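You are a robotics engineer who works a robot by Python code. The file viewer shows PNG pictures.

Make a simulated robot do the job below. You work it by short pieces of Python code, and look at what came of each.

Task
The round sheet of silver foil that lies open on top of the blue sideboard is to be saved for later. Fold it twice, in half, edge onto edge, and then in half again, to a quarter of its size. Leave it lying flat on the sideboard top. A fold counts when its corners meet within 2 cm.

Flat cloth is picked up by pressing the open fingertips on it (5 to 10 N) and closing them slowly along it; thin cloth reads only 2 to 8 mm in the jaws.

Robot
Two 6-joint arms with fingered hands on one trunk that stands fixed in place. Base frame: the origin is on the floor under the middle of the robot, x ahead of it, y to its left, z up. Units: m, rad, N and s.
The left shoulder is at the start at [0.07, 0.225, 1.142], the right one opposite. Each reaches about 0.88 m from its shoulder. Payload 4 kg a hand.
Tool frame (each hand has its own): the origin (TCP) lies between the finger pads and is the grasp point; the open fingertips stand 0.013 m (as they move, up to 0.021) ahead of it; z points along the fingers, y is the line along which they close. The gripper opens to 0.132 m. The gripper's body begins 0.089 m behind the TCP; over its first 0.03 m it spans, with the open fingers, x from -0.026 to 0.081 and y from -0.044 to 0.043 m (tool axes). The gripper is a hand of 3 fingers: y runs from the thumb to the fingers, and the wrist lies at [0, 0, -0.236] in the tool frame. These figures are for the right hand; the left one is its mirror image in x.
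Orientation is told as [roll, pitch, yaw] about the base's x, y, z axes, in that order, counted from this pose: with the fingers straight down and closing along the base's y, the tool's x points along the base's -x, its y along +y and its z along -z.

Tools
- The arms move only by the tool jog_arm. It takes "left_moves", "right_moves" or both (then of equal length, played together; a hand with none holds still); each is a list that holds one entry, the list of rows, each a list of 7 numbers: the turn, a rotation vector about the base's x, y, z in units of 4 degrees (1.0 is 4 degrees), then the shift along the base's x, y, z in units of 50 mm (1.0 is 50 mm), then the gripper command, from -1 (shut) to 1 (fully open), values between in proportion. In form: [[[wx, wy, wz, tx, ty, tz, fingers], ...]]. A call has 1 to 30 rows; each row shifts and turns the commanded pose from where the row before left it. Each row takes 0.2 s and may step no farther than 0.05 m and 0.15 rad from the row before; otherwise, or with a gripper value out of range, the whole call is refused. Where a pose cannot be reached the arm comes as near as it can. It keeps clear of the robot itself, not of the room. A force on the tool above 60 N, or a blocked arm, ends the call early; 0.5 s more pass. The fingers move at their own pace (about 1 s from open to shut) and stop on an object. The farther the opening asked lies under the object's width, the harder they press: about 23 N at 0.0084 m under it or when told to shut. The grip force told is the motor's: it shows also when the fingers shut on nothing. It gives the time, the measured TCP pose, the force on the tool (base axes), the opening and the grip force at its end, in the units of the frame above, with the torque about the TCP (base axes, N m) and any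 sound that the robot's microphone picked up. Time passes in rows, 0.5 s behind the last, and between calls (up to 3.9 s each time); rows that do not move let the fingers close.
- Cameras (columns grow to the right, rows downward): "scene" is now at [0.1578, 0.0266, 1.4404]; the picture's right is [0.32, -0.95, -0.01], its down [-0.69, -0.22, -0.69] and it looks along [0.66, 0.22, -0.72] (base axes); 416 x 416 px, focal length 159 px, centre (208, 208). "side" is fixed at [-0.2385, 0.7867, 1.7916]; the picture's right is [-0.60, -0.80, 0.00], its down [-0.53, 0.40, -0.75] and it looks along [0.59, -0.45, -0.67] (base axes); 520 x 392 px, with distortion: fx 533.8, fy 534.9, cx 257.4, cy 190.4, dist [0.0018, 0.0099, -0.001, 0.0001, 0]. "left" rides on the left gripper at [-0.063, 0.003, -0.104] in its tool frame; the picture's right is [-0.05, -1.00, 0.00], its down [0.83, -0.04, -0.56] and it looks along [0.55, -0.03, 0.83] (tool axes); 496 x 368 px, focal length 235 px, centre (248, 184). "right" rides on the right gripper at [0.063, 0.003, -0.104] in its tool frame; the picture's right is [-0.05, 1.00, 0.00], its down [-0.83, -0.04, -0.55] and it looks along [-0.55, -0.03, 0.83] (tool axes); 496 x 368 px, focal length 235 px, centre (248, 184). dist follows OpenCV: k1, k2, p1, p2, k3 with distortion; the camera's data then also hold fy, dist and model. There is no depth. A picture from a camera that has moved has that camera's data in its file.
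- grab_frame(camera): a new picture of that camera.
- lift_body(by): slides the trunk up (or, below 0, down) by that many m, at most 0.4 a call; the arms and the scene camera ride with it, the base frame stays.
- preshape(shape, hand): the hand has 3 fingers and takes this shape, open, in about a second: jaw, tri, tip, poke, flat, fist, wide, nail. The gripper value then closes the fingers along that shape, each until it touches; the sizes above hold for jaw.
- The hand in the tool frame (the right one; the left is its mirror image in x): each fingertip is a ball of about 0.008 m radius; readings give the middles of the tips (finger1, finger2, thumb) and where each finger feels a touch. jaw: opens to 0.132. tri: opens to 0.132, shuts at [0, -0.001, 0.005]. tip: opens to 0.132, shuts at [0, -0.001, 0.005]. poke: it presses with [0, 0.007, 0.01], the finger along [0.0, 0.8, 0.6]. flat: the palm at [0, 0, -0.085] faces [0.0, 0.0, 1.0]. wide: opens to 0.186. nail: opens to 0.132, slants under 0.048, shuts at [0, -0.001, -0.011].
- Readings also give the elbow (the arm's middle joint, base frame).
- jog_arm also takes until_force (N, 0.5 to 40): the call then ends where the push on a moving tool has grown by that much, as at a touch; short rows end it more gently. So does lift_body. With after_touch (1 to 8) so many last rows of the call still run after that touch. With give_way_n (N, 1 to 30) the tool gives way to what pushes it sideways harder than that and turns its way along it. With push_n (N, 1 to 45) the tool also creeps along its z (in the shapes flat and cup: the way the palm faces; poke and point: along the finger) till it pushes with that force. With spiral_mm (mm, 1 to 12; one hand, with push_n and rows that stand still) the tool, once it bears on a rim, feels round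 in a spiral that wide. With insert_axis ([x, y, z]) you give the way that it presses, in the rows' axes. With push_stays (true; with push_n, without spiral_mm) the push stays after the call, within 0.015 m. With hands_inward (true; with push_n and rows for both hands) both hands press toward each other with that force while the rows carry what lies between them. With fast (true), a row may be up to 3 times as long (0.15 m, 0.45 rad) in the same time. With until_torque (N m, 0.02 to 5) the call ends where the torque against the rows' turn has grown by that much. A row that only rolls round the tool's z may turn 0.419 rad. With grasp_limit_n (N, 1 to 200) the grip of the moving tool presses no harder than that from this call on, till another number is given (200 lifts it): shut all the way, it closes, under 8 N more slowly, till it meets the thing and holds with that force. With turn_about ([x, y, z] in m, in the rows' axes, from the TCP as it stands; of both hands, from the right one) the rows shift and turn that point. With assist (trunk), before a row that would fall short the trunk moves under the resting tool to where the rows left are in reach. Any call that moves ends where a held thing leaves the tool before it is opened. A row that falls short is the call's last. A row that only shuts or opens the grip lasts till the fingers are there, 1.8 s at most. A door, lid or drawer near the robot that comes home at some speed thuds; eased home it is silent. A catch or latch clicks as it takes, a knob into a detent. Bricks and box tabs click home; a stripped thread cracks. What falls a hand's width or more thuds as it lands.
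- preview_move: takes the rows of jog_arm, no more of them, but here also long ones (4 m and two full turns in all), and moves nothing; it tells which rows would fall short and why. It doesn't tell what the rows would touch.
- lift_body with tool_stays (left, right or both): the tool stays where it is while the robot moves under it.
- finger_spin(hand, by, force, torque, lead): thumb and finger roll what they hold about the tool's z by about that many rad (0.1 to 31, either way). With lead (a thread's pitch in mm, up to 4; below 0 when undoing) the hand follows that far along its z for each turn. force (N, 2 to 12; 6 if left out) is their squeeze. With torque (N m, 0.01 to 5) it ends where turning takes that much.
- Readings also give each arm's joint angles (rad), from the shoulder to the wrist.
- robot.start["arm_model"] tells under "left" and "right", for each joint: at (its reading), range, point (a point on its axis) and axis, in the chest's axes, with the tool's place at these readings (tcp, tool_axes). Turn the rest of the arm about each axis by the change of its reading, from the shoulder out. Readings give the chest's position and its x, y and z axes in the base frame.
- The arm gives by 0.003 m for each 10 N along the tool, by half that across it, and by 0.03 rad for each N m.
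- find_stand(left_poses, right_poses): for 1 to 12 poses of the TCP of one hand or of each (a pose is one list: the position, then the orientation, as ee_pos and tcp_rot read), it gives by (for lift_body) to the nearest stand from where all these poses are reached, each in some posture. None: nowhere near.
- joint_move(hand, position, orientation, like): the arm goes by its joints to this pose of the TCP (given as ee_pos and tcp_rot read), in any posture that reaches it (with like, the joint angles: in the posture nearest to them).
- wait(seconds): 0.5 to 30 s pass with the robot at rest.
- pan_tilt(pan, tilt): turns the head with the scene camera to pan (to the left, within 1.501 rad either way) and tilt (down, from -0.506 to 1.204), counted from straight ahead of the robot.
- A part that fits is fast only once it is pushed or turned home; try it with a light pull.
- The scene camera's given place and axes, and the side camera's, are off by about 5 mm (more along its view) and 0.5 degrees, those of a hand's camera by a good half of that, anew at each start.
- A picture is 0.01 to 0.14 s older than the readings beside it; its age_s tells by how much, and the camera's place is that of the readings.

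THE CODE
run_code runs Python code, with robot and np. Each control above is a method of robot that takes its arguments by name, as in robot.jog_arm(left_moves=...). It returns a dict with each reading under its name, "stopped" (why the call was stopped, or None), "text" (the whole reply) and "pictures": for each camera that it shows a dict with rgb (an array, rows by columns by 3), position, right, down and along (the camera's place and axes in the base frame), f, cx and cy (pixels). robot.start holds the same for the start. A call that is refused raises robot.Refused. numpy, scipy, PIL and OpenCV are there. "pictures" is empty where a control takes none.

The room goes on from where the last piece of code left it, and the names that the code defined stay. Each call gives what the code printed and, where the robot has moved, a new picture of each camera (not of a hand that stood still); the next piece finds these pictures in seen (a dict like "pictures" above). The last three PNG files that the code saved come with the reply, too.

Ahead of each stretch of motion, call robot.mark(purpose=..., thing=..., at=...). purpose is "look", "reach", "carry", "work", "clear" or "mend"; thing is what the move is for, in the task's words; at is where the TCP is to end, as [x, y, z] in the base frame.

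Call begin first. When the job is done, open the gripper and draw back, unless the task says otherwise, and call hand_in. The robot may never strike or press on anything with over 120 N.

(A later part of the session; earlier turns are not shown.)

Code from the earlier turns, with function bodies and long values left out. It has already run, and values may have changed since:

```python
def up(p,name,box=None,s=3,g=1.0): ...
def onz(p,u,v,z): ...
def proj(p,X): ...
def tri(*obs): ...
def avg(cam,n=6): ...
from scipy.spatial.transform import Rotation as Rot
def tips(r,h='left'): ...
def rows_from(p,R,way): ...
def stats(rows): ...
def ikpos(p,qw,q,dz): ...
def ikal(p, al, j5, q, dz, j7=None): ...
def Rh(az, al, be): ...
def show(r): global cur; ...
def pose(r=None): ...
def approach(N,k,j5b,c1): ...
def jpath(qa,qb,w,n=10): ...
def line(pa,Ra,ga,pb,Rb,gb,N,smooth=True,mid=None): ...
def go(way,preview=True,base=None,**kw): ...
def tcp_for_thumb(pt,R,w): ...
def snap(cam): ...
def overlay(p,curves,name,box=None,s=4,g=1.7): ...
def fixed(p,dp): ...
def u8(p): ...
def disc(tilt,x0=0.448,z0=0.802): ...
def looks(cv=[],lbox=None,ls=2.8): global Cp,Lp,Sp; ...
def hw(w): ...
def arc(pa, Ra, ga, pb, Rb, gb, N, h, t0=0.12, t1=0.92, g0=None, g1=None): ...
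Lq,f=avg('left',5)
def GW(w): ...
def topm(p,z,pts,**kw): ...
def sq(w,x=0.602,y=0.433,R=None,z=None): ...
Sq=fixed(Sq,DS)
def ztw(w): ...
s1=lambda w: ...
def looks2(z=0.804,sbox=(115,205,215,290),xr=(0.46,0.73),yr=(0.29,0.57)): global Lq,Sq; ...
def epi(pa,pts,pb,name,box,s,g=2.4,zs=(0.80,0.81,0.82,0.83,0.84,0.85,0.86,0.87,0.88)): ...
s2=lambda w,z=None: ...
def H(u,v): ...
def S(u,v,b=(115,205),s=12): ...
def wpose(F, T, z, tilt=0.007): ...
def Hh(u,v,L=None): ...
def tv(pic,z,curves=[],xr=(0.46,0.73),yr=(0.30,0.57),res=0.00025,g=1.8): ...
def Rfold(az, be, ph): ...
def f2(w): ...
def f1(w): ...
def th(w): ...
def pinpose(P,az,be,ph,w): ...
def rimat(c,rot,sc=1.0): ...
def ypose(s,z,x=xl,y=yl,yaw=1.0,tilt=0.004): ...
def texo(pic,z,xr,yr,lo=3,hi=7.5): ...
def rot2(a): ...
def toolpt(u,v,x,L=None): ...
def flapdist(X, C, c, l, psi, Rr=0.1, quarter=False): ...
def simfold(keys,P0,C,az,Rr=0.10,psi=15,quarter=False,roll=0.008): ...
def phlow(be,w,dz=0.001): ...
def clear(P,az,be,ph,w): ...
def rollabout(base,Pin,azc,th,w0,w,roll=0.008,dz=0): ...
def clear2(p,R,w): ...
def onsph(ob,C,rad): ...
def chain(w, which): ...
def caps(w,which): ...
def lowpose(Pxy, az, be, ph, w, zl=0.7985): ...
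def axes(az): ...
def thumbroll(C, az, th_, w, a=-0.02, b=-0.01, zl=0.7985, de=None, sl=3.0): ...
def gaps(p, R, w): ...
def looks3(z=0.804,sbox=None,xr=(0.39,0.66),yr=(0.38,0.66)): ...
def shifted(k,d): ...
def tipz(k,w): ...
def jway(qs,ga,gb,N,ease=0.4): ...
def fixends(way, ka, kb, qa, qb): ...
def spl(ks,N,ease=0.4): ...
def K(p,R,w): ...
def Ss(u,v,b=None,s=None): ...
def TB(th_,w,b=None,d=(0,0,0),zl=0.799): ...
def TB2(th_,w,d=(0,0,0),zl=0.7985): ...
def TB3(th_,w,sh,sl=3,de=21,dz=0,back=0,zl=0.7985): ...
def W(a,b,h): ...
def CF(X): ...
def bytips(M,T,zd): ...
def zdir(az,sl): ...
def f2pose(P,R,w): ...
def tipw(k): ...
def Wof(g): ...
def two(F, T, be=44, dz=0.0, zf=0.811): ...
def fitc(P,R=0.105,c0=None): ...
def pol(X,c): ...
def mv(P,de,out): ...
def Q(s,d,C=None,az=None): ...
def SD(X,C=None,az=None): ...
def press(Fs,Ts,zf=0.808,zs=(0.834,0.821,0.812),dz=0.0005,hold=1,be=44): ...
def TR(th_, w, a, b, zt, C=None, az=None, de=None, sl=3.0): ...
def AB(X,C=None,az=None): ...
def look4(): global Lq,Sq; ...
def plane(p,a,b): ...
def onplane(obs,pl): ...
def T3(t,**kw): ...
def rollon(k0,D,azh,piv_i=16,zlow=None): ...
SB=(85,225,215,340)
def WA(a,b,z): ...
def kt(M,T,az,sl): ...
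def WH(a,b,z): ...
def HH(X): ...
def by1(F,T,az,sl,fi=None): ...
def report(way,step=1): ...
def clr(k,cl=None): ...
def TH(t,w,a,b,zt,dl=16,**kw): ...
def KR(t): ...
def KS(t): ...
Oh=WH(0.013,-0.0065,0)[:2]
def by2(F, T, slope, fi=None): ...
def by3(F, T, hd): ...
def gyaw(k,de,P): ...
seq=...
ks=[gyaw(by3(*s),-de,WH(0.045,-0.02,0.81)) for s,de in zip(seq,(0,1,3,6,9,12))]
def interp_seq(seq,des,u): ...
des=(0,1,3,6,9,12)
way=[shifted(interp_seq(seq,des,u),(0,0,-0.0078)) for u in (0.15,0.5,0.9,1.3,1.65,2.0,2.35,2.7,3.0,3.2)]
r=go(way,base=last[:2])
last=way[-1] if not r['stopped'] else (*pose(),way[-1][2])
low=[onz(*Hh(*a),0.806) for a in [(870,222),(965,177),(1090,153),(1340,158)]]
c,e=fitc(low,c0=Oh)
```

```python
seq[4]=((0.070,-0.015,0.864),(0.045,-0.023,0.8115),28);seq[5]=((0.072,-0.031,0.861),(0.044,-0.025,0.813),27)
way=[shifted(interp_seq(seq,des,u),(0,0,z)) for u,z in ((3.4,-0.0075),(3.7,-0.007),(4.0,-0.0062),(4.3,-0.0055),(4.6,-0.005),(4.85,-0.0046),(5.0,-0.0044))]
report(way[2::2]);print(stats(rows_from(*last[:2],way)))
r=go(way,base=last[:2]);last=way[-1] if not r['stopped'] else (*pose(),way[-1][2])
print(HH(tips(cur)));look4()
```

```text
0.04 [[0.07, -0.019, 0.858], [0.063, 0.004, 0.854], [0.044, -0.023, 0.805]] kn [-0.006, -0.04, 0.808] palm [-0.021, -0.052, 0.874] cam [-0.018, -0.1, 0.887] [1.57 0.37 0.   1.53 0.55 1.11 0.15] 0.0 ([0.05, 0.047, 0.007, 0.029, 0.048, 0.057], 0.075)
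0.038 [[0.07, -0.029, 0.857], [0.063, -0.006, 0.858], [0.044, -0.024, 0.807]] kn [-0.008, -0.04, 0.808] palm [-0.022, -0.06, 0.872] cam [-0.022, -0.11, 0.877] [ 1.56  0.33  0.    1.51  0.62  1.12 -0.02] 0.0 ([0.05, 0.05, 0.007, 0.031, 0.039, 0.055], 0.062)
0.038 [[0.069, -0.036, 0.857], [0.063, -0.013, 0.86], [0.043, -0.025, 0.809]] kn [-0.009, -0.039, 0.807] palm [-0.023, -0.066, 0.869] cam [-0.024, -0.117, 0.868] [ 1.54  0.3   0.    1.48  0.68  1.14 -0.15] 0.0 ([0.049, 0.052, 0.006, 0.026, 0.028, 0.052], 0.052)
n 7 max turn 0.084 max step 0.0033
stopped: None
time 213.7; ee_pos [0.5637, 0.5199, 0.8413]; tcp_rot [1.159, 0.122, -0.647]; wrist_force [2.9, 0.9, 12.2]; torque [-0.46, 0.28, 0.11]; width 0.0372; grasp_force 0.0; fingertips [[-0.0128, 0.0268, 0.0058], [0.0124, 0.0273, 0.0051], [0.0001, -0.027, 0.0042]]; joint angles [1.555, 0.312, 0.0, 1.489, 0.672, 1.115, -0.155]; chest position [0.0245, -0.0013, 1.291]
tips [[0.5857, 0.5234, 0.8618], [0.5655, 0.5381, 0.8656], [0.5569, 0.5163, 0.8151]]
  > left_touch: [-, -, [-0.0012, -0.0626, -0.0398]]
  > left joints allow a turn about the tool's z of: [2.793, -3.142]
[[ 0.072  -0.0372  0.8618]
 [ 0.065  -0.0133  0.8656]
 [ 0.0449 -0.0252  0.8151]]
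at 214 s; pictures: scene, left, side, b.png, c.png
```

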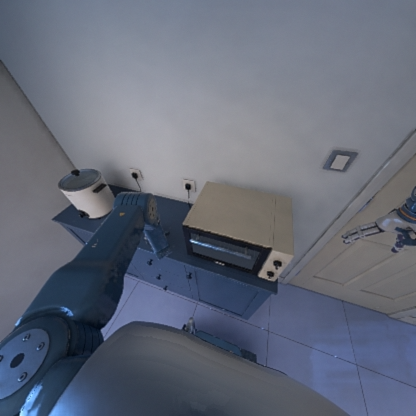

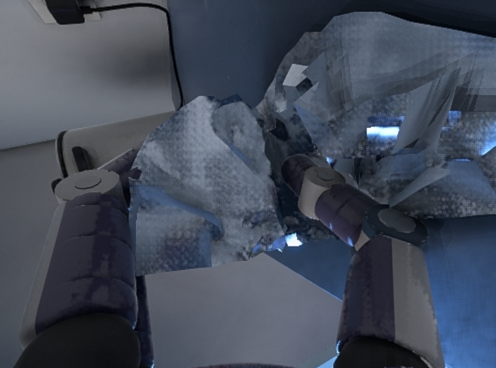

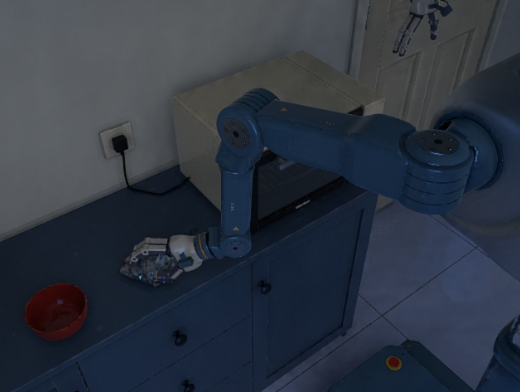

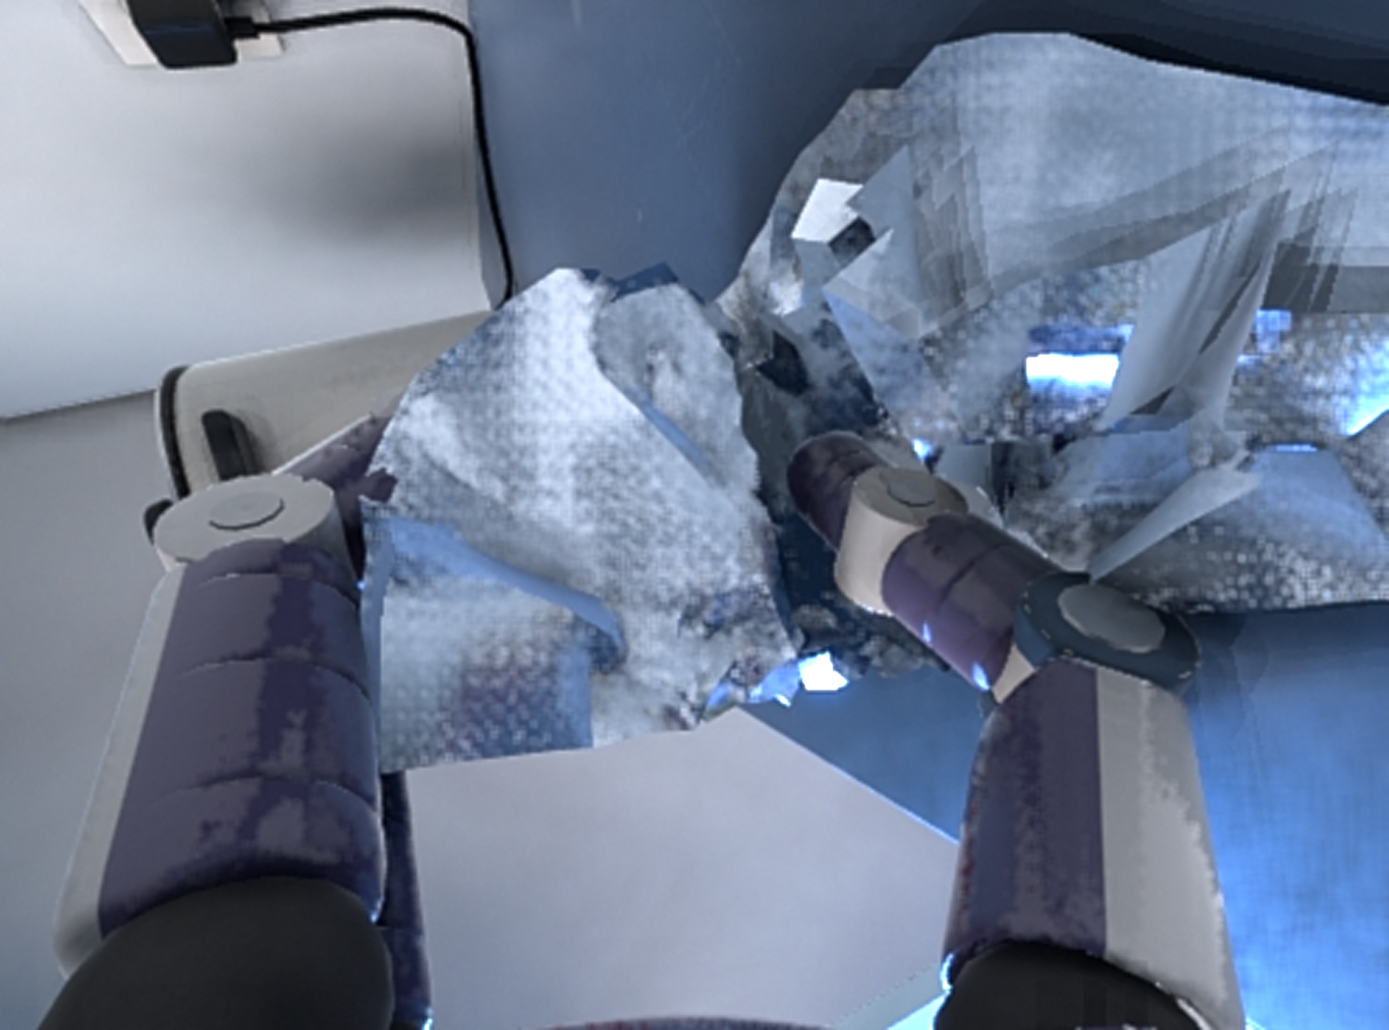

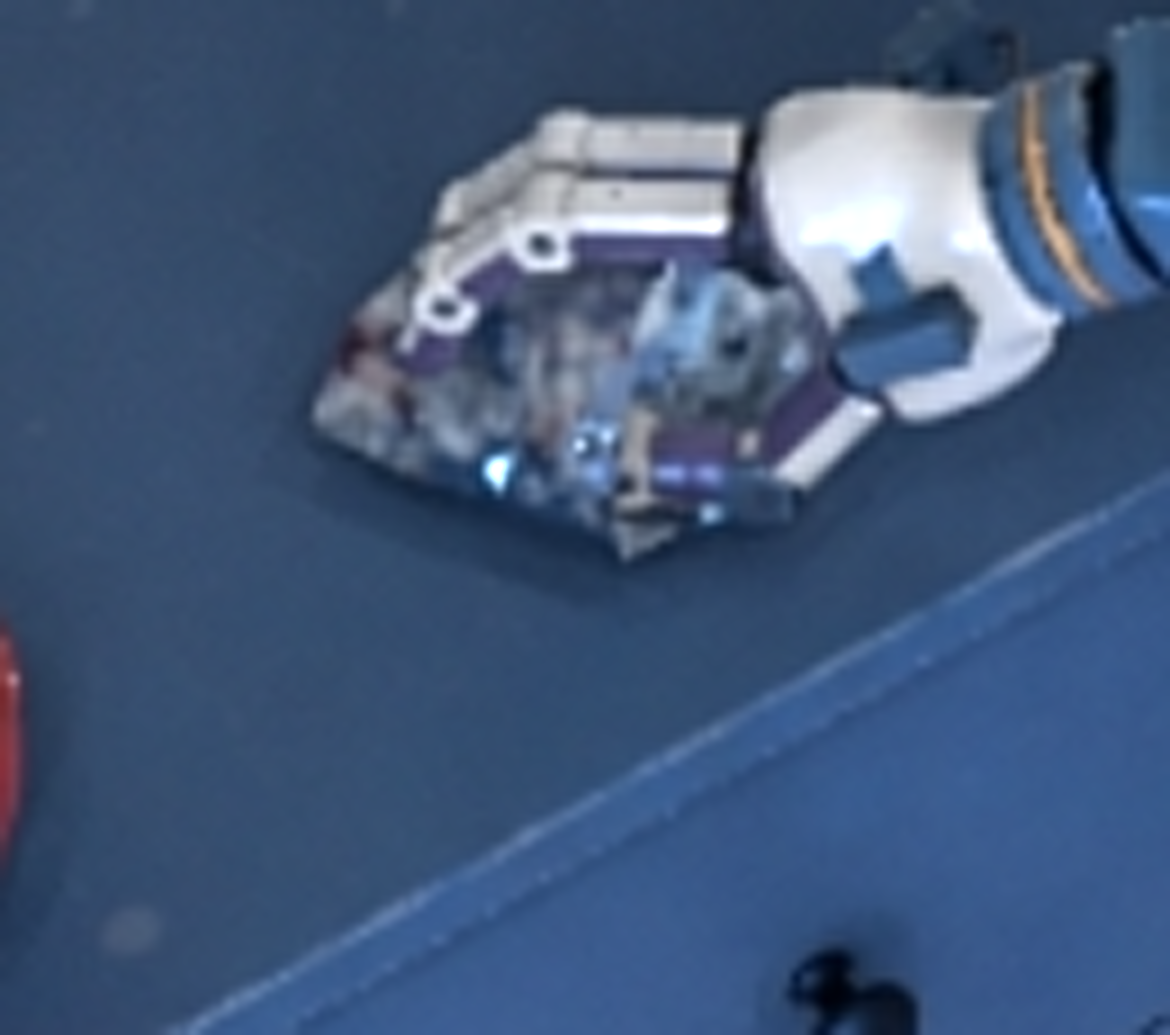

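```python
look4()
print('cam',HH(Lq['position']))
for nm,a,b in [('k3',(788,707),(618,515)),('k2',(695,730),(620,440)),('kink',(593,746),(638,340)),('far',(380,773),(675,262)),('tooth',(880,675),(625,562))]:
    X,e=tri(Hh(*a),Ss(*b));print(nm,np.round(e,4),HH(X))
for p in [(1388,602),(1170,614),(940,670),(880,675),(830,690)]: print(p,[HH(onz(*Hh(*p),z))[0].tolist() for z in (0.805,0.812,0.82)])
for nm,p,zs in [('k3',(788,707),(0.82,0.827,0.835)),('k2',(695,730),(0.84,0.847,0.854)),('kink',(593,746),(0.86,0.866,0.872)),('far',(380,773),(0.885,0.89,0.895)),('rimC',(560,268),(0.85,0.855,0.86))]:
    print(nm,[(HH(onz(*Hh(*p),z))[0].tolist(),((proj(Sq,onz(*Hh(*p),z))[0]-SB[:2]+.5)*9).round().tolist()) for z in zs])
low=[onz(*Hh(*a),0.806) for a in [(800,160),(852,90),(935,47),(1070,34),(1388,103)]];print(HH(low));c,e=fitc(low,c0=Oh);print(HH(np.r_[c,0]),e)
for p in [(313,420),(400,470),(510,510),(615,545),(800,300),(740,275)]: print(p,[HH(onz(*Ss(*p),z))[0,:2].tolist() for z in (0.81,0.82,0.83)])
```

```text
cam [[-0.0209 -0.1166  0.8777]]
k3 [0.0015 0.0015] [[ 1.460e-02 -5.000e-04  8.359e-01]]
k2 [0.0012 0.0012] [[ 0.0146 -0.0087  0.8554]]
kink [0.0001 0.0001] [[ 0.0135 -0.0256  0.8734]]
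far [0.0046 0.0046] [[ 0.0099 -0.0408  0.8931]]
tooth [0.0005 0.0005] [[ 1.440e-02 -2.000e-04  8.165e-01]]
(1388, 602) [[-0.0178, -0.0686, 0.805], [-0.0181, -0.0732, 0.812], [-0.0185, -0.0785, 0.82]]
(1170, 614) [[-0.0072, -0.0501, 0.805], [-0.0085, -0.0565, 0.812], [-0.0101, -0.0638, 0.82]]
(940, 670) [[0.0112, -0.0003, 0.805], [0.0081, -0.0115, 0.812], [0.0046, -0.0243, 0.82]]
(880, 675) [[0.0217, 0.022, 0.805], [0.0176, 0.0086, 0.812], [0.0129, -0.0066, 0.82]]
(830, 690) [[0.0323, 0.0514, 0.805], [0.0271, 0.0352, 0.812], [0.0213, 0.0168, 0.82]]
k3 [([0.0307, 0.0461, 0.82], [485.0, 684.0]), ([0.0245, 0.0264, 0.827], [538.0, 609.0]), ([0.0173, 0.0038, 0.835], [597.0, 525.0])]
k2 [([0.0426, 0.0704, 0.84], [384.0, 703.0]), ([0.0308, 0.0356, 0.847], [486.0, 583.0]), ([0.019, 0.0009, 0.854], [585.0, 466.0])]
kink [([0.1167, 0.249, 0.86], [-315.0, 1235.0]), ([0.07, 0.125, 0.866], [152.0, 797.0]), ([0.0234, 0.0011, 0.872], [559.0, 417.0])]
far [([-0.0075, -0.0873, 0.885], [806.0, 149.0]), ([0.0017, -0.0672, 0.89], [740.0, 185.0]), ([0.0109, -0.0471, 0.895], [672.0, 222.0])]
rimC [([0.1026, -0.0438, 0.85], [359.0, 278.0]), ([0.0803, -0.0569, 0.855], [457.0, 245.0]), ([0.058, -0.0701, 0.86], [555.0, 213.0])]
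[[ 0.0883 -0.0652  0.806 ]
 [ 0.0768 -0.0802  0.806 ]
 [ 0.0606 -0.0903  0.806 ]
 [ 0.0403 -0.0969  0.806 ]
 [ 0.0091 -0.1005  0.806 ]]
[[0.0115 0.0038 0.    ]] [-0.0018  0.0014  0.0011 -0.0002 -0.0007]
(313, 420) [[0.1143, -0.0259], [0.1089, -0.0188], [0.1035, -0.0117]]
(400, 470) [[0.0851, -0.0167], [0.08, -0.0097], [0.0749, -0.0027]]
(510, 510) [[0.052, -0.0122], [0.0473, -0.0052], [0.0426, 0.0017]]
(615, 545) [[0.0214, -0.0089], [0.017, -0.0019], [0.0125, 0.005]]
(800, 300) [[0.0067, -0.0982], [0.0024, -0.0903], [-0.0018, -0.0825]]
(740, 275) [[0.0257, -0.1022], [0.0212, -0.0943], [0.0167, -0.0864]]
at 214 s; pictures: b.png, c.png
```

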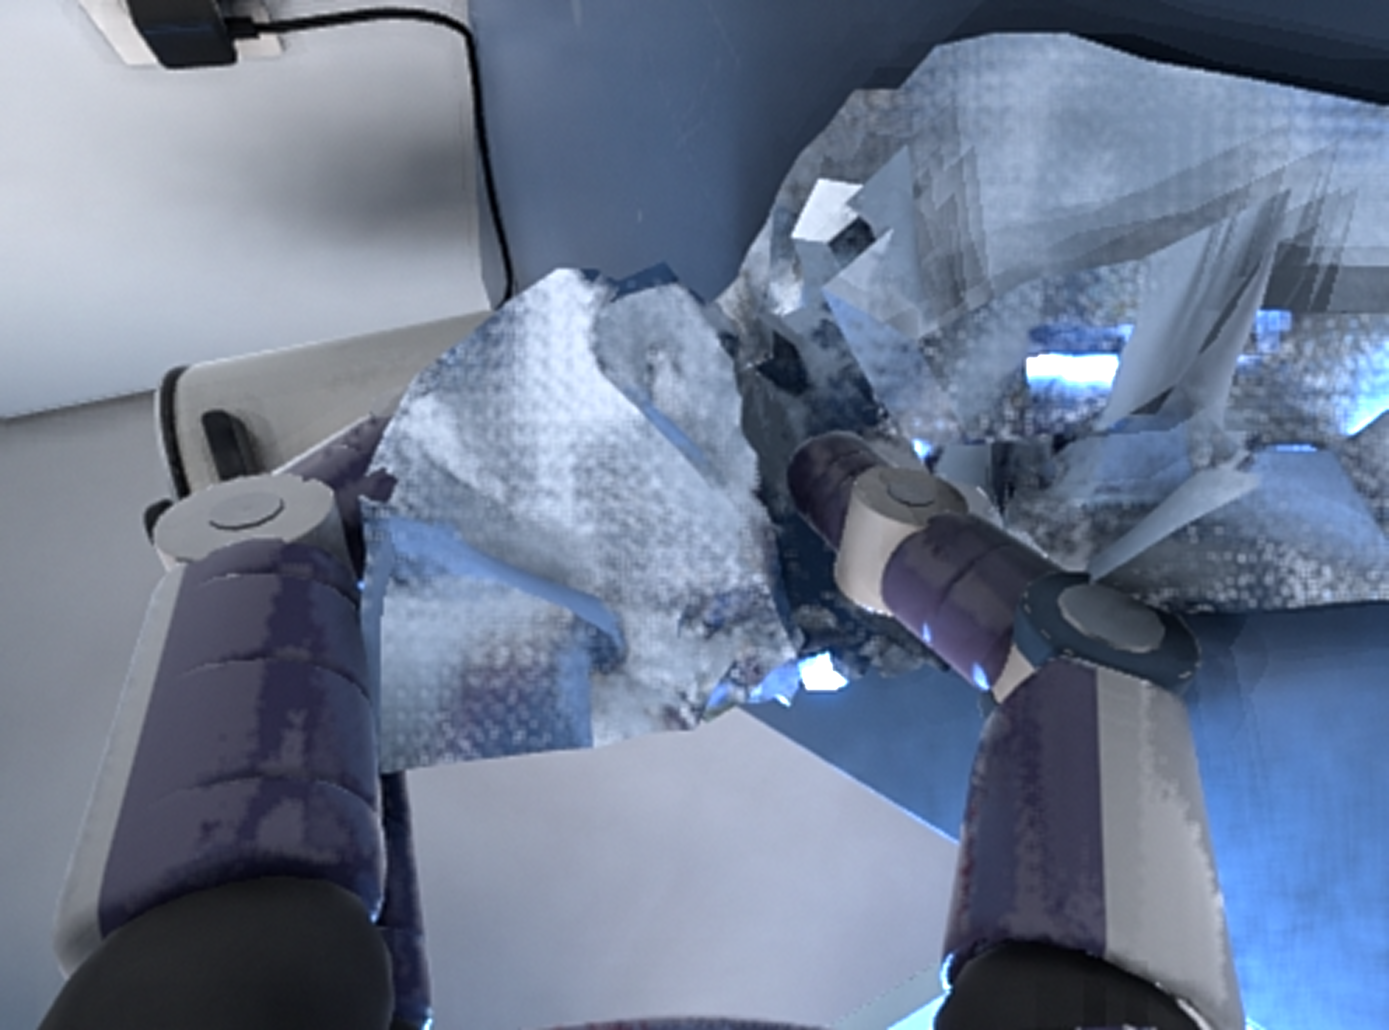

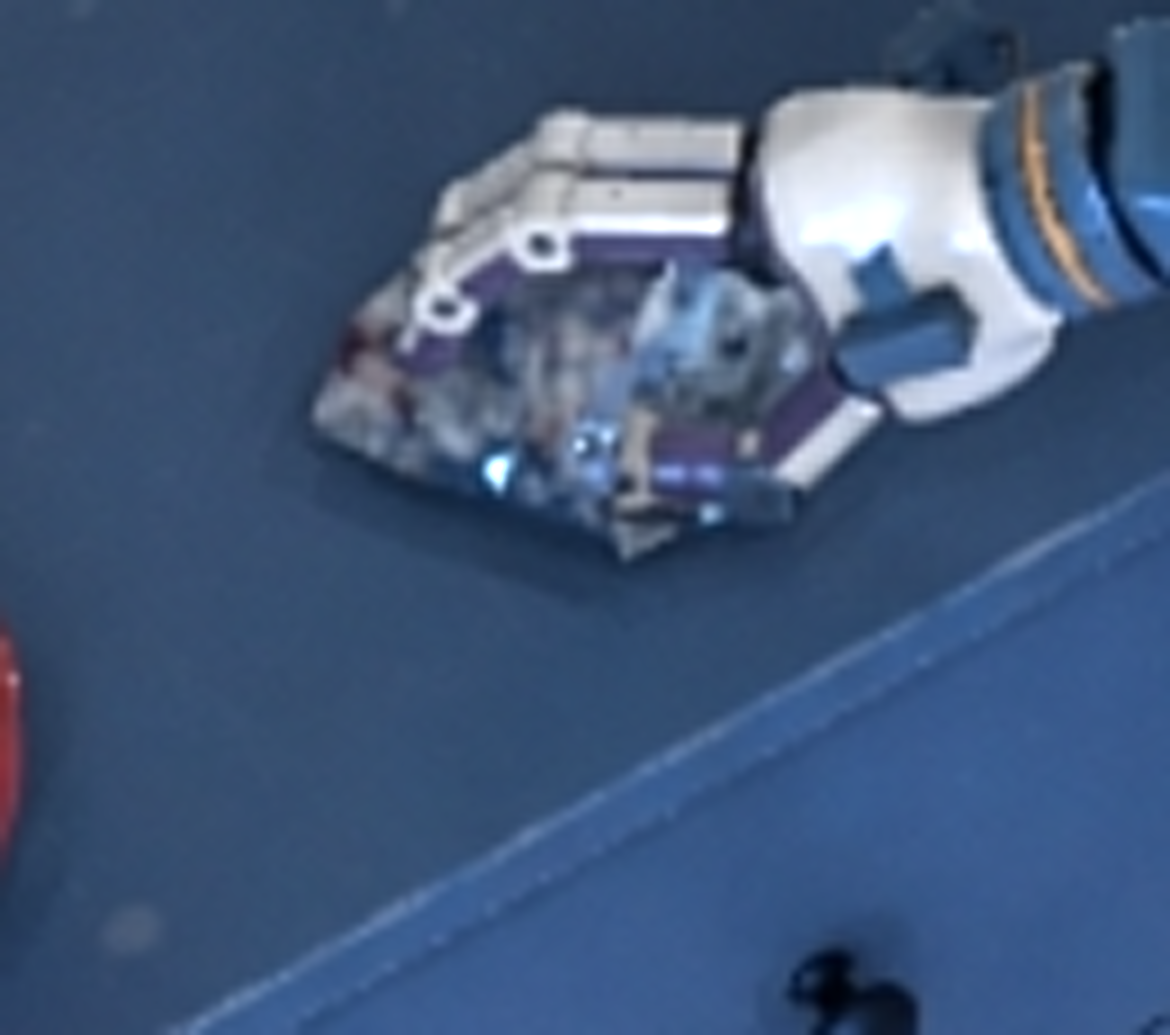

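```python
Oh=WH(0.011,-0.004,0)[:2];azh=15.5
print(Oh);lastm=(*pose(),last[2]);report([last,lastm])
ks=[last,by3((0.068,0.008,0.866),(0.039,-0.008,0.822),40),by1((0.064,0.024,0.865),(0.037,-0.028,0.834),azh+24,21),by1((0.061,0.033,0.860),(0.028,-0.062,0.836),azh+6,22)]
way=spl(ks,12,ease=0.25);report(way);print(stats(rows_from(*last[:2],way)))
```

```text
[0.51705409 0.51257663]
0.038 [[0.066, -0.008, 0.857], [0.052, 0.011, 0.86], [0.037, -0.007, 0.809]] kn [-0.006, -0.04, 0.807] palm [-0.008, -0.071, 0.869] cam [0.01, -0.118, 0.868] [ 1.54  0.3   0.    1.48  0.68  1.14 -0.15] 0.0 ([0.049, 0.052, 0.006, 0.026, 0.028, 0.052], 0.052)
0.038 [[0.068, -0.008, 0.862], [0.054, 0.011, 0.864], [0.039, -0.007, 0.814]] kn [-0.004, -0.04, 0.813] palm [-0.006, -0.07, 0.875] cam [0.012, -0.117, 0.875] [ 1.56  0.31  0.    1.5   0.67  1.12 -0.15] 0.0 ([0.054, 0.057, 0.012, 0.033, 0.034, 0.059], 0.051)
0.037 [[0.067, -0.003, 0.86], [0.052, 0.016, 0.861], [0.038, -0.007, 0.812]] kn [-0.004, -0.041, 0.815] palm [-0.006, -0.066, 0.878] cam [0.013, -0.112, 0.882] [ 1.6   0.34  0.    1.53  0.64  1.07 -0.09] 0.0 ([0.053, 0.054, 0.014, 0.038, 0.043, 0.065], 0.058)
0.037 [[0.068, 0.002, 0.863], [0.052, 0.021, 0.863], [0.038, -0.008, 0.817]] kn [-0.003, -0.041, 0.823] palm [-0.004, -0.06, 0.889] cam [0.017, -0.105, 0.898] [ 1.66  0.39  0.    1.57  0.59  1.   -0.04] 0.0 ([0.056, 0.055, 0.023, 0.051, 0.06, 0.08], 0.067)
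0.037 [[0.068, 0.007, 0.866], [0.052, 0.026, 0.863], [0.039, -0.008, 0.822]] kn [-0.002, -0.042, 0.832] palm [-0.002, -0.052, 0.9] cam [0.02, -0.096, 0.913] [1.72 0.45 0.   1.61 0.52 0.92 0.02] 0.0 ([0.058, 0.056, 0.032, 0.06, 0.075, 0.095], 0.079)
0.039 [[0.068, 0.013, 0.868], [0.052, 0.03, 0.863], [0.039, -0.01, 0.825]] kn [-0.001, -0.042, 0.84] palm [-0.001, -0.044, 0.908] cam [0.022, -0.085, 0.927] [1.77 0.53 0.   1.64 0.43 0.83 0.1 ] 0.0 ([0.061, 0.056, 0.041, 0.067, 0.089, 0.107], 0.097)
0.041 [[0.068, 0.017, 0.869], [0.052, 0.034, 0.862], [0.039, -0.012, 0.828]] kn [-0.001, -0.043, 0.847] palm [-0.001, -0.035, 0.915] cam [0.021, -0.073, 0.94] [1.82 0.61 0.   1.66 0.3  0.76 0.21] 0.0 ([0.062, 0.055, 0.048, 0.073, 0.102, 0.116], 0.118)
0.043 [[0.068, 0.021, 0.869], [0.052, 0.036, 0.859], [0.039, -0.015, 0.83]] kn [-0.001, -0.043, 0.853] palm [-0.003, -0.026, 0.919] cam [0.019, -0.06, 0.949] [1.85 0.7  0.   1.67 0.13 0.7  0.35] 0.0 ([0.062, 0.052, 0.054, 0.076, 0.113, 0.12], 0.142)
0.045 [[0.067, 0.023, 0.868], [0.051, 0.037, 0.856], [0.038, -0.02, 0.832]] kn [-0.003, -0.043, 0.857] palm [-0.007, -0.017, 0.921] cam [0.014, -0.047, 0.956] [ 1.87  0.77  0.    1.67 -0.08  0.66  0.53] 0.0 ([0.061, 0.048, 0.057, 0.077, 0.121, 0.121], 0.165)
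0.047 [[0.065, 0.024, 0.866], [0.051, 0.036, 0.852], [0.038, -0.024, 0.833]] kn [-0.005, -0.044, 0.86] palm [-0.011, -0.01, 0.919] cam [0.007, -0.036, 0.959] [ 1.86  0.84  0.    1.66 -0.3   0.67  0.75] 0.0 ([0.059, 0.044, 0.059, 0.076, 0.126, 0.118], 0.179)
0.053 [[0.064, 0.025, 0.865], [0.05, 0.036, 0.848], [0.036, -0.032, 0.834]] kn [-0.008, -0.047, 0.861] palm [-0.017, -0.005, 0.916] cam [-0.001, -0.026, 0.959] [ 1.82  0.87  0.    1.64 -0.5   0.72  0.97] 0.0 ([0.057, 0.041, 0.059, 0.072, 0.128, 0.112], 0.188)
0.065 [[0.063, 0.029, 0.864], [0.05, 0.038, 0.846], [0.033, -0.043, 0.834]] kn [-0.013, -0.05, 0.861] palm [-0.023, -0.002, 0.911] cam [-0.01, -0.019, 0.956] [ 1.77  0.88  0.    1.62 -0.65  0.81  1.16] 0.0 ([0.056, 0.038, 0.059, 0.067, 0.129, 0.104], 0.194)
0.076 [[0.062, 0.031, 0.862], [0.051, 0.038, 0.842], [0.031, -0.053, 0.835]] kn [-0.017, -0.053, 0.861] palm [-0.028, -0.0, 0.905] cam [-0.019, -0.013, 0.953] [ 1.7   0.87  0.    1.58 -0.74  0.92  1.31] 0.0 ([0.055, 0.035, 0.058, 0.062, 0.127, 0.096], 0.195)
0.086 [[0.061, 0.033, 0.86], [0.051, 0.039, 0.839], [0.028, -0.062, 0.836]] kn [-0.021, -0.056, 0.861] palm [-0.033, 0.001, 0.899] cam [-0.026, -0.008, 0.948] [ 1.64  0.85  0.    1.55 -0.79  1.03  1.43] 0.0 ([0.052, 0.031, 0.056, 0.057, 0.125, 0.089], 0.192)
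n 12 max turn 0.136 max step 0.0047
at 214 s; pictures: none, as the robot has not moved
```

```python
ks=[last,by3((0.065,0.008,0.866),(0.039,-0.009,0.823),39),by1((0.060,0.024,0.864),(0.036,-0.030,0.834),azh+20,16),by1((0.059,0.033,0.858),(0.028,-0.062,0.836),azh+6,20)]
way=spl(ks,12,ease=0.25)
for k in way:
    u=np.clip((HH(tipw(k))[0,1]+0.008)/0.028,0,1);far=WH(0.015,-0.046,0.893)*(1-u)+WH(0.008,-0.012,0.902)*u
    print((k[1].T@(far-k[0])).round(3),gaps(k[0],k[1],Wof(k[2])))
print(stats(rows_from(*last[:2],way)))
robot.mark(purpose='work',thing='second fold of the silver foil (thumb onto the lower quarter)',at=[round(float(x),3) for x in way[-1][0]])
r=go(way,base=last[:2]);last=way[-1] if not r['stopped'] else (*pose(),way[-1][2])
print(HH(tips(cur)));look4()
```

```text
[-0.008  0.029 -0.067] ([0.052, 0.053, 0.013, 0.037, 0.043, 0.064], 0.06)
[-0.008  0.023 -0.067] ([0.055, 0.054, 0.021, 0.047, 0.058, 0.076], 0.07)
[-0.009  0.018 -0.066] ([0.058, 0.054, 0.029, 0.054, 0.072, 0.089], 0.084)
[-0.01   0.013 -0.065] ([0.06, 0.054, 0.036, 0.06, 0.086, 0.099], 0.102)
[-0.011  0.01  -0.065] ([0.062, 0.053, 0.043, 0.065, 0.098, 0.106], 0.125)
[-0.014  0.008 -0.064] ([0.062, 0.051, 0.047, 0.067, 0.108, 0.109], 0.149)
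[-0.019  0.003 -0.063] ([0.061, 0.048, 0.051, 0.067, 0.115, 0.109], 0.166)
[-0.025 -0.    -0.061] ([0.06, 0.044, 0.052, 0.065, 0.12, 0.107], 0.177)
[-0.03  -0.002 -0.058] ([0.057, 0.04, 0.053, 0.062, 0.123, 0.102], 0.186)
[-0.034 -0.003 -0.055] ([0.056, 0.036, 0.053, 0.059, 0.124, 0.096], 0.194)
[-0.038 -0.002 -0.053] ([0.053, 0.033, 0.054, 0.056, 0.123, 0.09], 0.196)
[-0.041 -0.001 -0.05 ] ([0.05, 0.029, 0.054, 0.053, 0.122, 0.084], 0.192)
n 12 max turn 0.136 max step 0.0053
stopped: None
time 216.9; ee_pos [0.5564, 0.5127, 0.8445]; tcp_rot [0.25, -1.122, -0.212]; wrist_force [-0.6, 0.4, -0.2]; torque [-0.01, -0.01, 0.02]; width 0.0834; grasp_force 0.0; fingertips [[-0.0118, 0.0497, 0.0063], [0.012, 0.0497, 0.0049], [0.0, -0.0527, 0.0041]]; joint angles [1.585, 0.833, 0.0, 1.513, -0.787, 1.101, 1.496]; chest position [0.0248, -0.0004, 1.2923]
tips [[0.5664, 0.5614, 0.8578], [0.555, 0.5635, 0.837], [0.5609, 0.4605, 0.8371]]
  > left joints allow a turn about the tool's z of: [4.538, -1.396]
[[ 0.0606  0.0339  0.8578]
 [ 0.0502  0.0389  0.837 ]
 [ 0.0283 -0.0618  0.8371]]
at 217 s; pictures: scene, left, side, b.png, c.png
```

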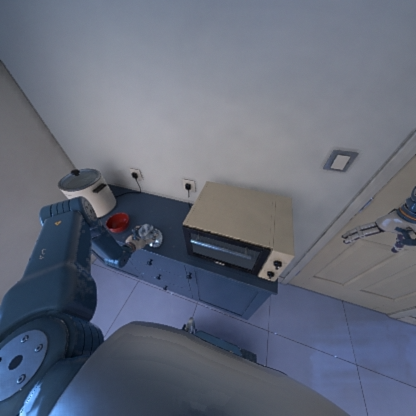

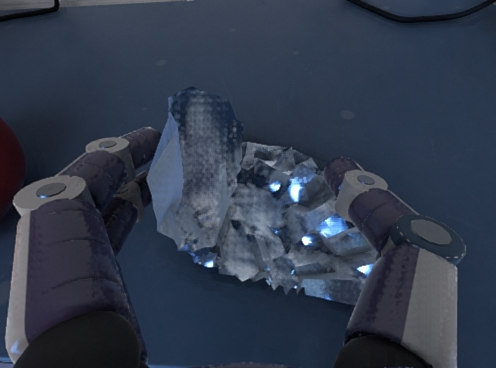

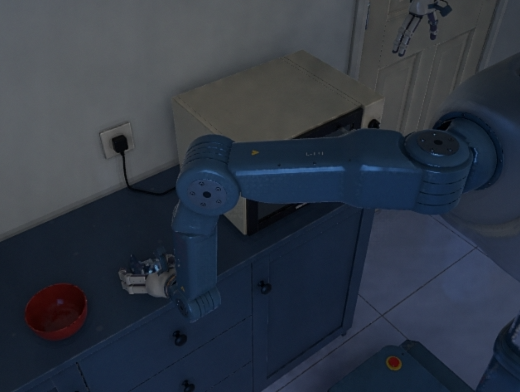

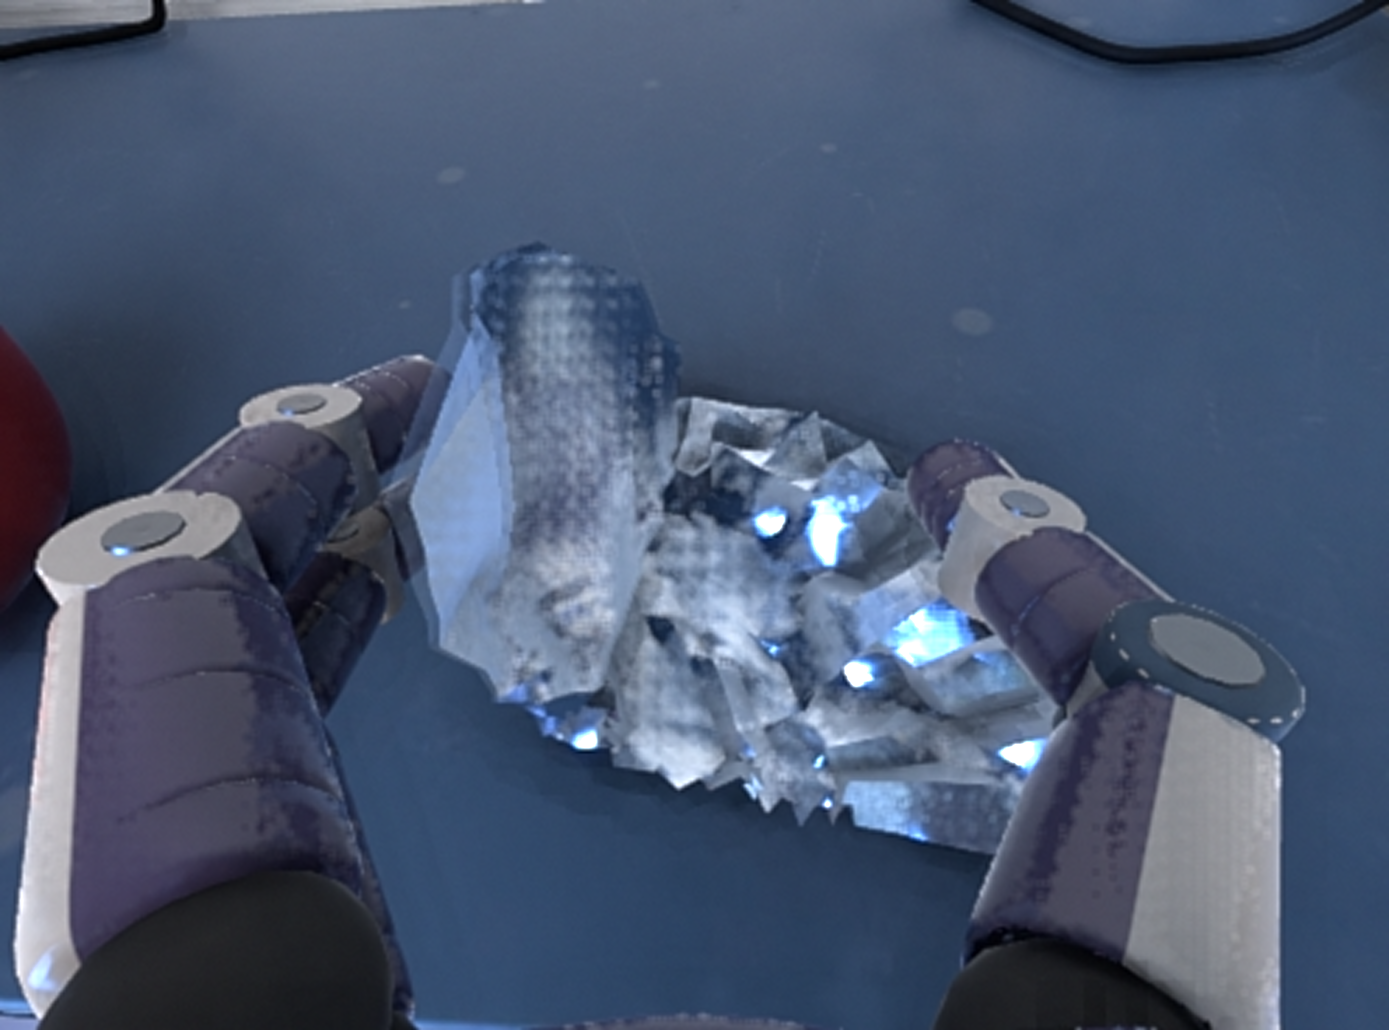

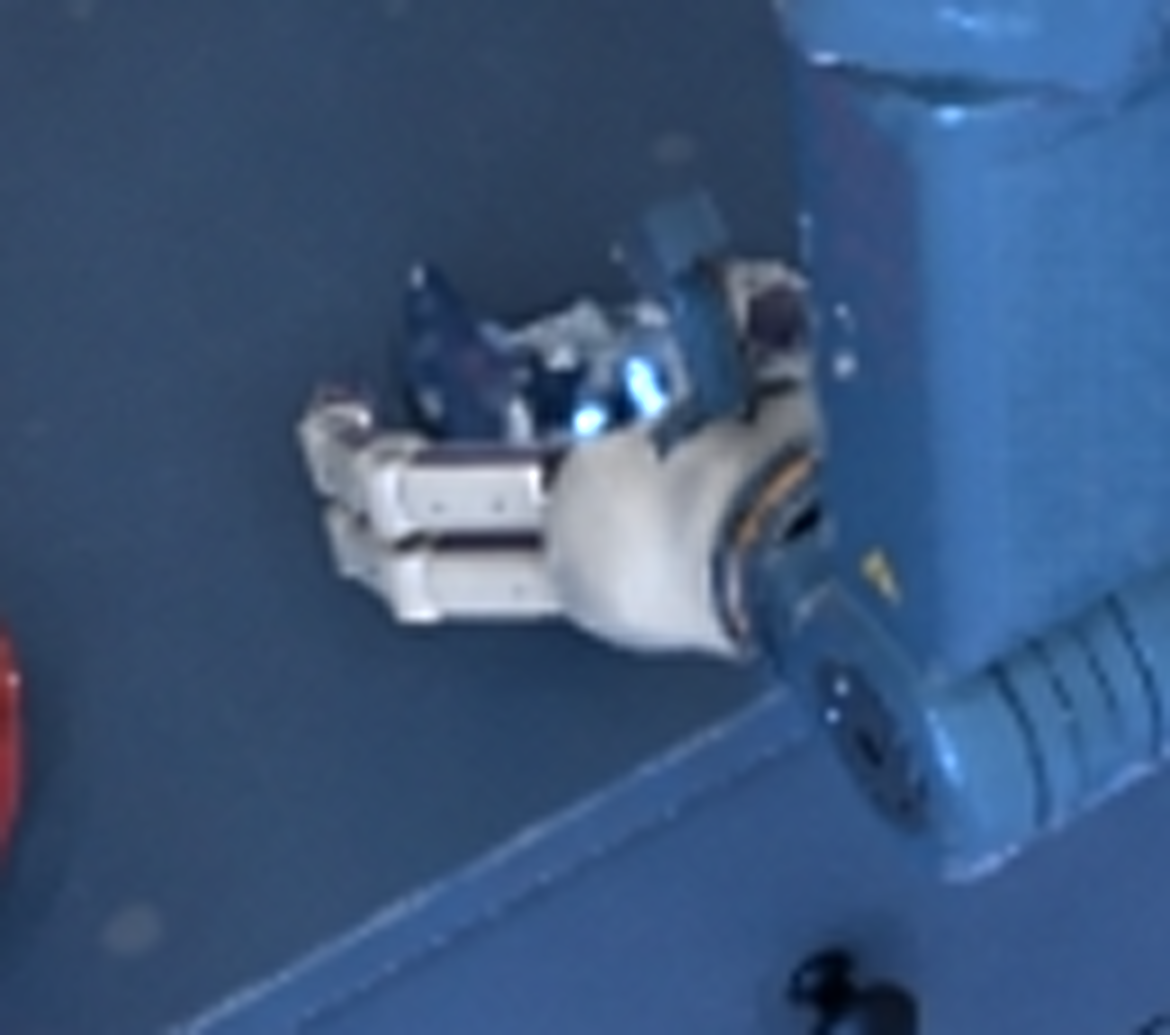

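```python
import inspect
look4()
```

```text
at 217 s; pictures: b.png, c.png
```

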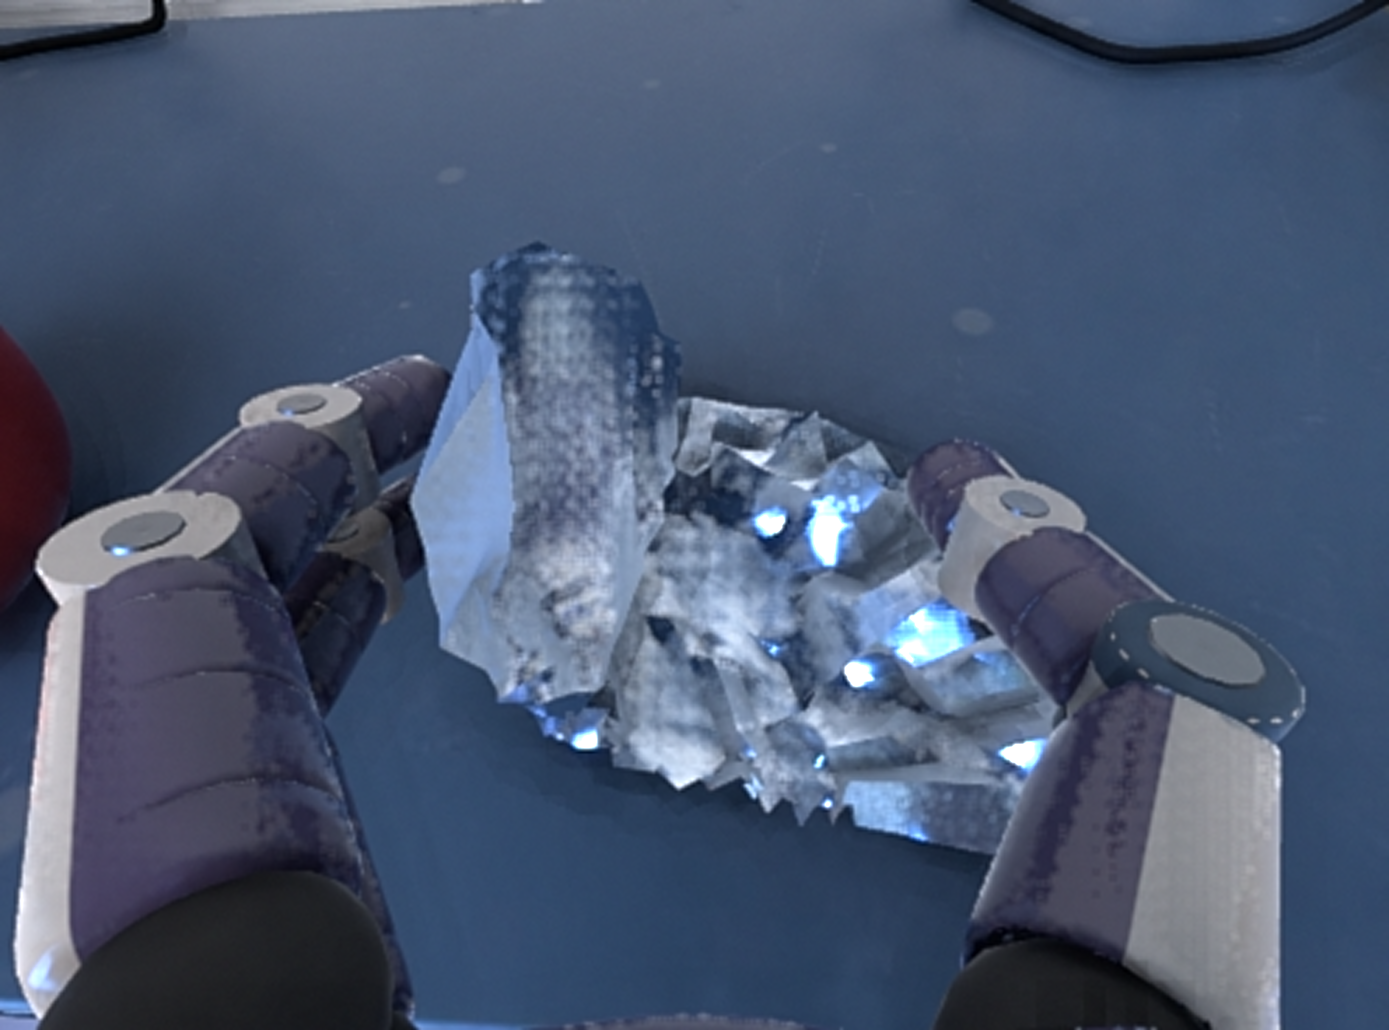

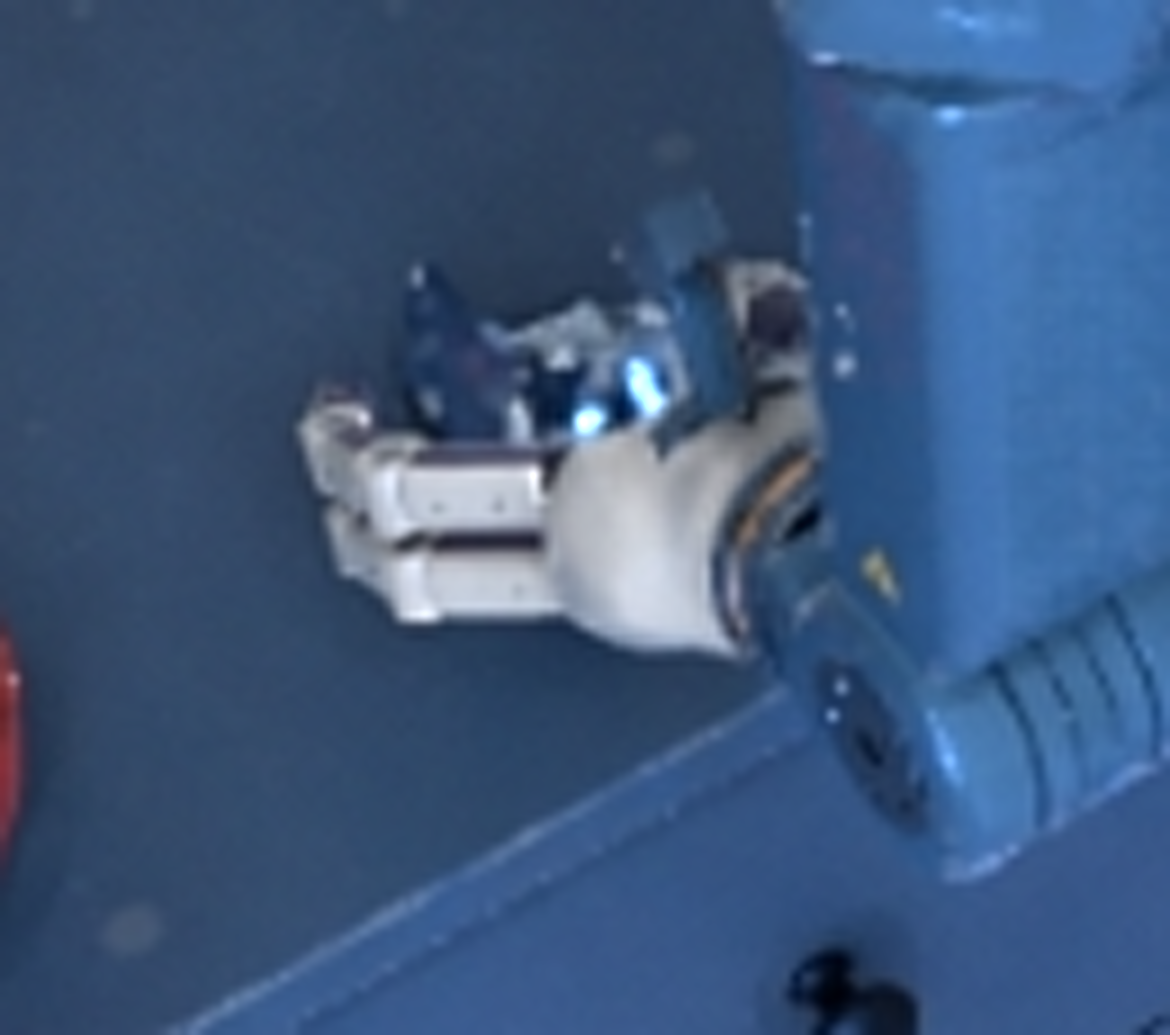

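```python
for uv in [(615,765),(683,787),(800,822),(855,825),(990,855),(680,400),(815,412),(890,460),(910,480),(1040,680)]:
    X=onz(*Hh(*uv),0.806);print(uv,X.round(4),HH(X).round(4))
print(Lq['position'],Lq['along'])
f=robot.grab_frame(camera='left');L1=f['pictures']['left'] if 'pictures' in f else f
up(L1,'a.png',s=2.8,g=1.6)
C,_=avg('scene',3)
print(proj(C,np.array([[0.55,0.5,0.81]])))
u,v=proj(C,np.array([[0.55,0.5,0.81]]))[0].astype(int)
up(C,'d.png',box=(u-40,v-40,u+40,v+40),s=12,g=1.8)
```

```text
(615, 765) [0.5146 0.5301 0.806 ] [[0.0023 0.0175 0.806 ]]
(683, 787) [0.5108 0.5161 0.806 ] [[-0.0051  0.0051  0.806 ]]
(800, 822) [0.5051 0.4934 0.806 ] [[-0.0167 -0.0153  0.806 ]]
(855, 825) [0.5049 0.4831 0.806 ] [[-0.0196 -0.0252  0.806 ]]
(990, 855) [0.5005 0.459  0.806 ] [[-0.0302 -0.0472  0.806 ]]
(680, 400) [0.6112 0.5215 0.806 ] [[ 0.0931 -0.0166  0.806 ]]
(815, 412) [0.6063 0.4847 0.806 ] [[ 0.0785 -0.0507  0.806 ]]
(890, 460) [0.5902 0.4667 0.806 ] [[ 0.0582 -0.0638  0.806 ]]
(910, 480) [0.584  0.4625 0.806 ] [[ 0.0511 -0.0661  0.806 ]]
(1040, 680) [0.5335 0.4426 0.806 ] [[-0.0028 -0.0718  0.806 ]]
[0.4892 0.5044 0.9447] [ 0.5181  0.0706 -0.8525]
[[152.73223984 236.72792462]]
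at 217 s; pictures: a.png, d.png
```

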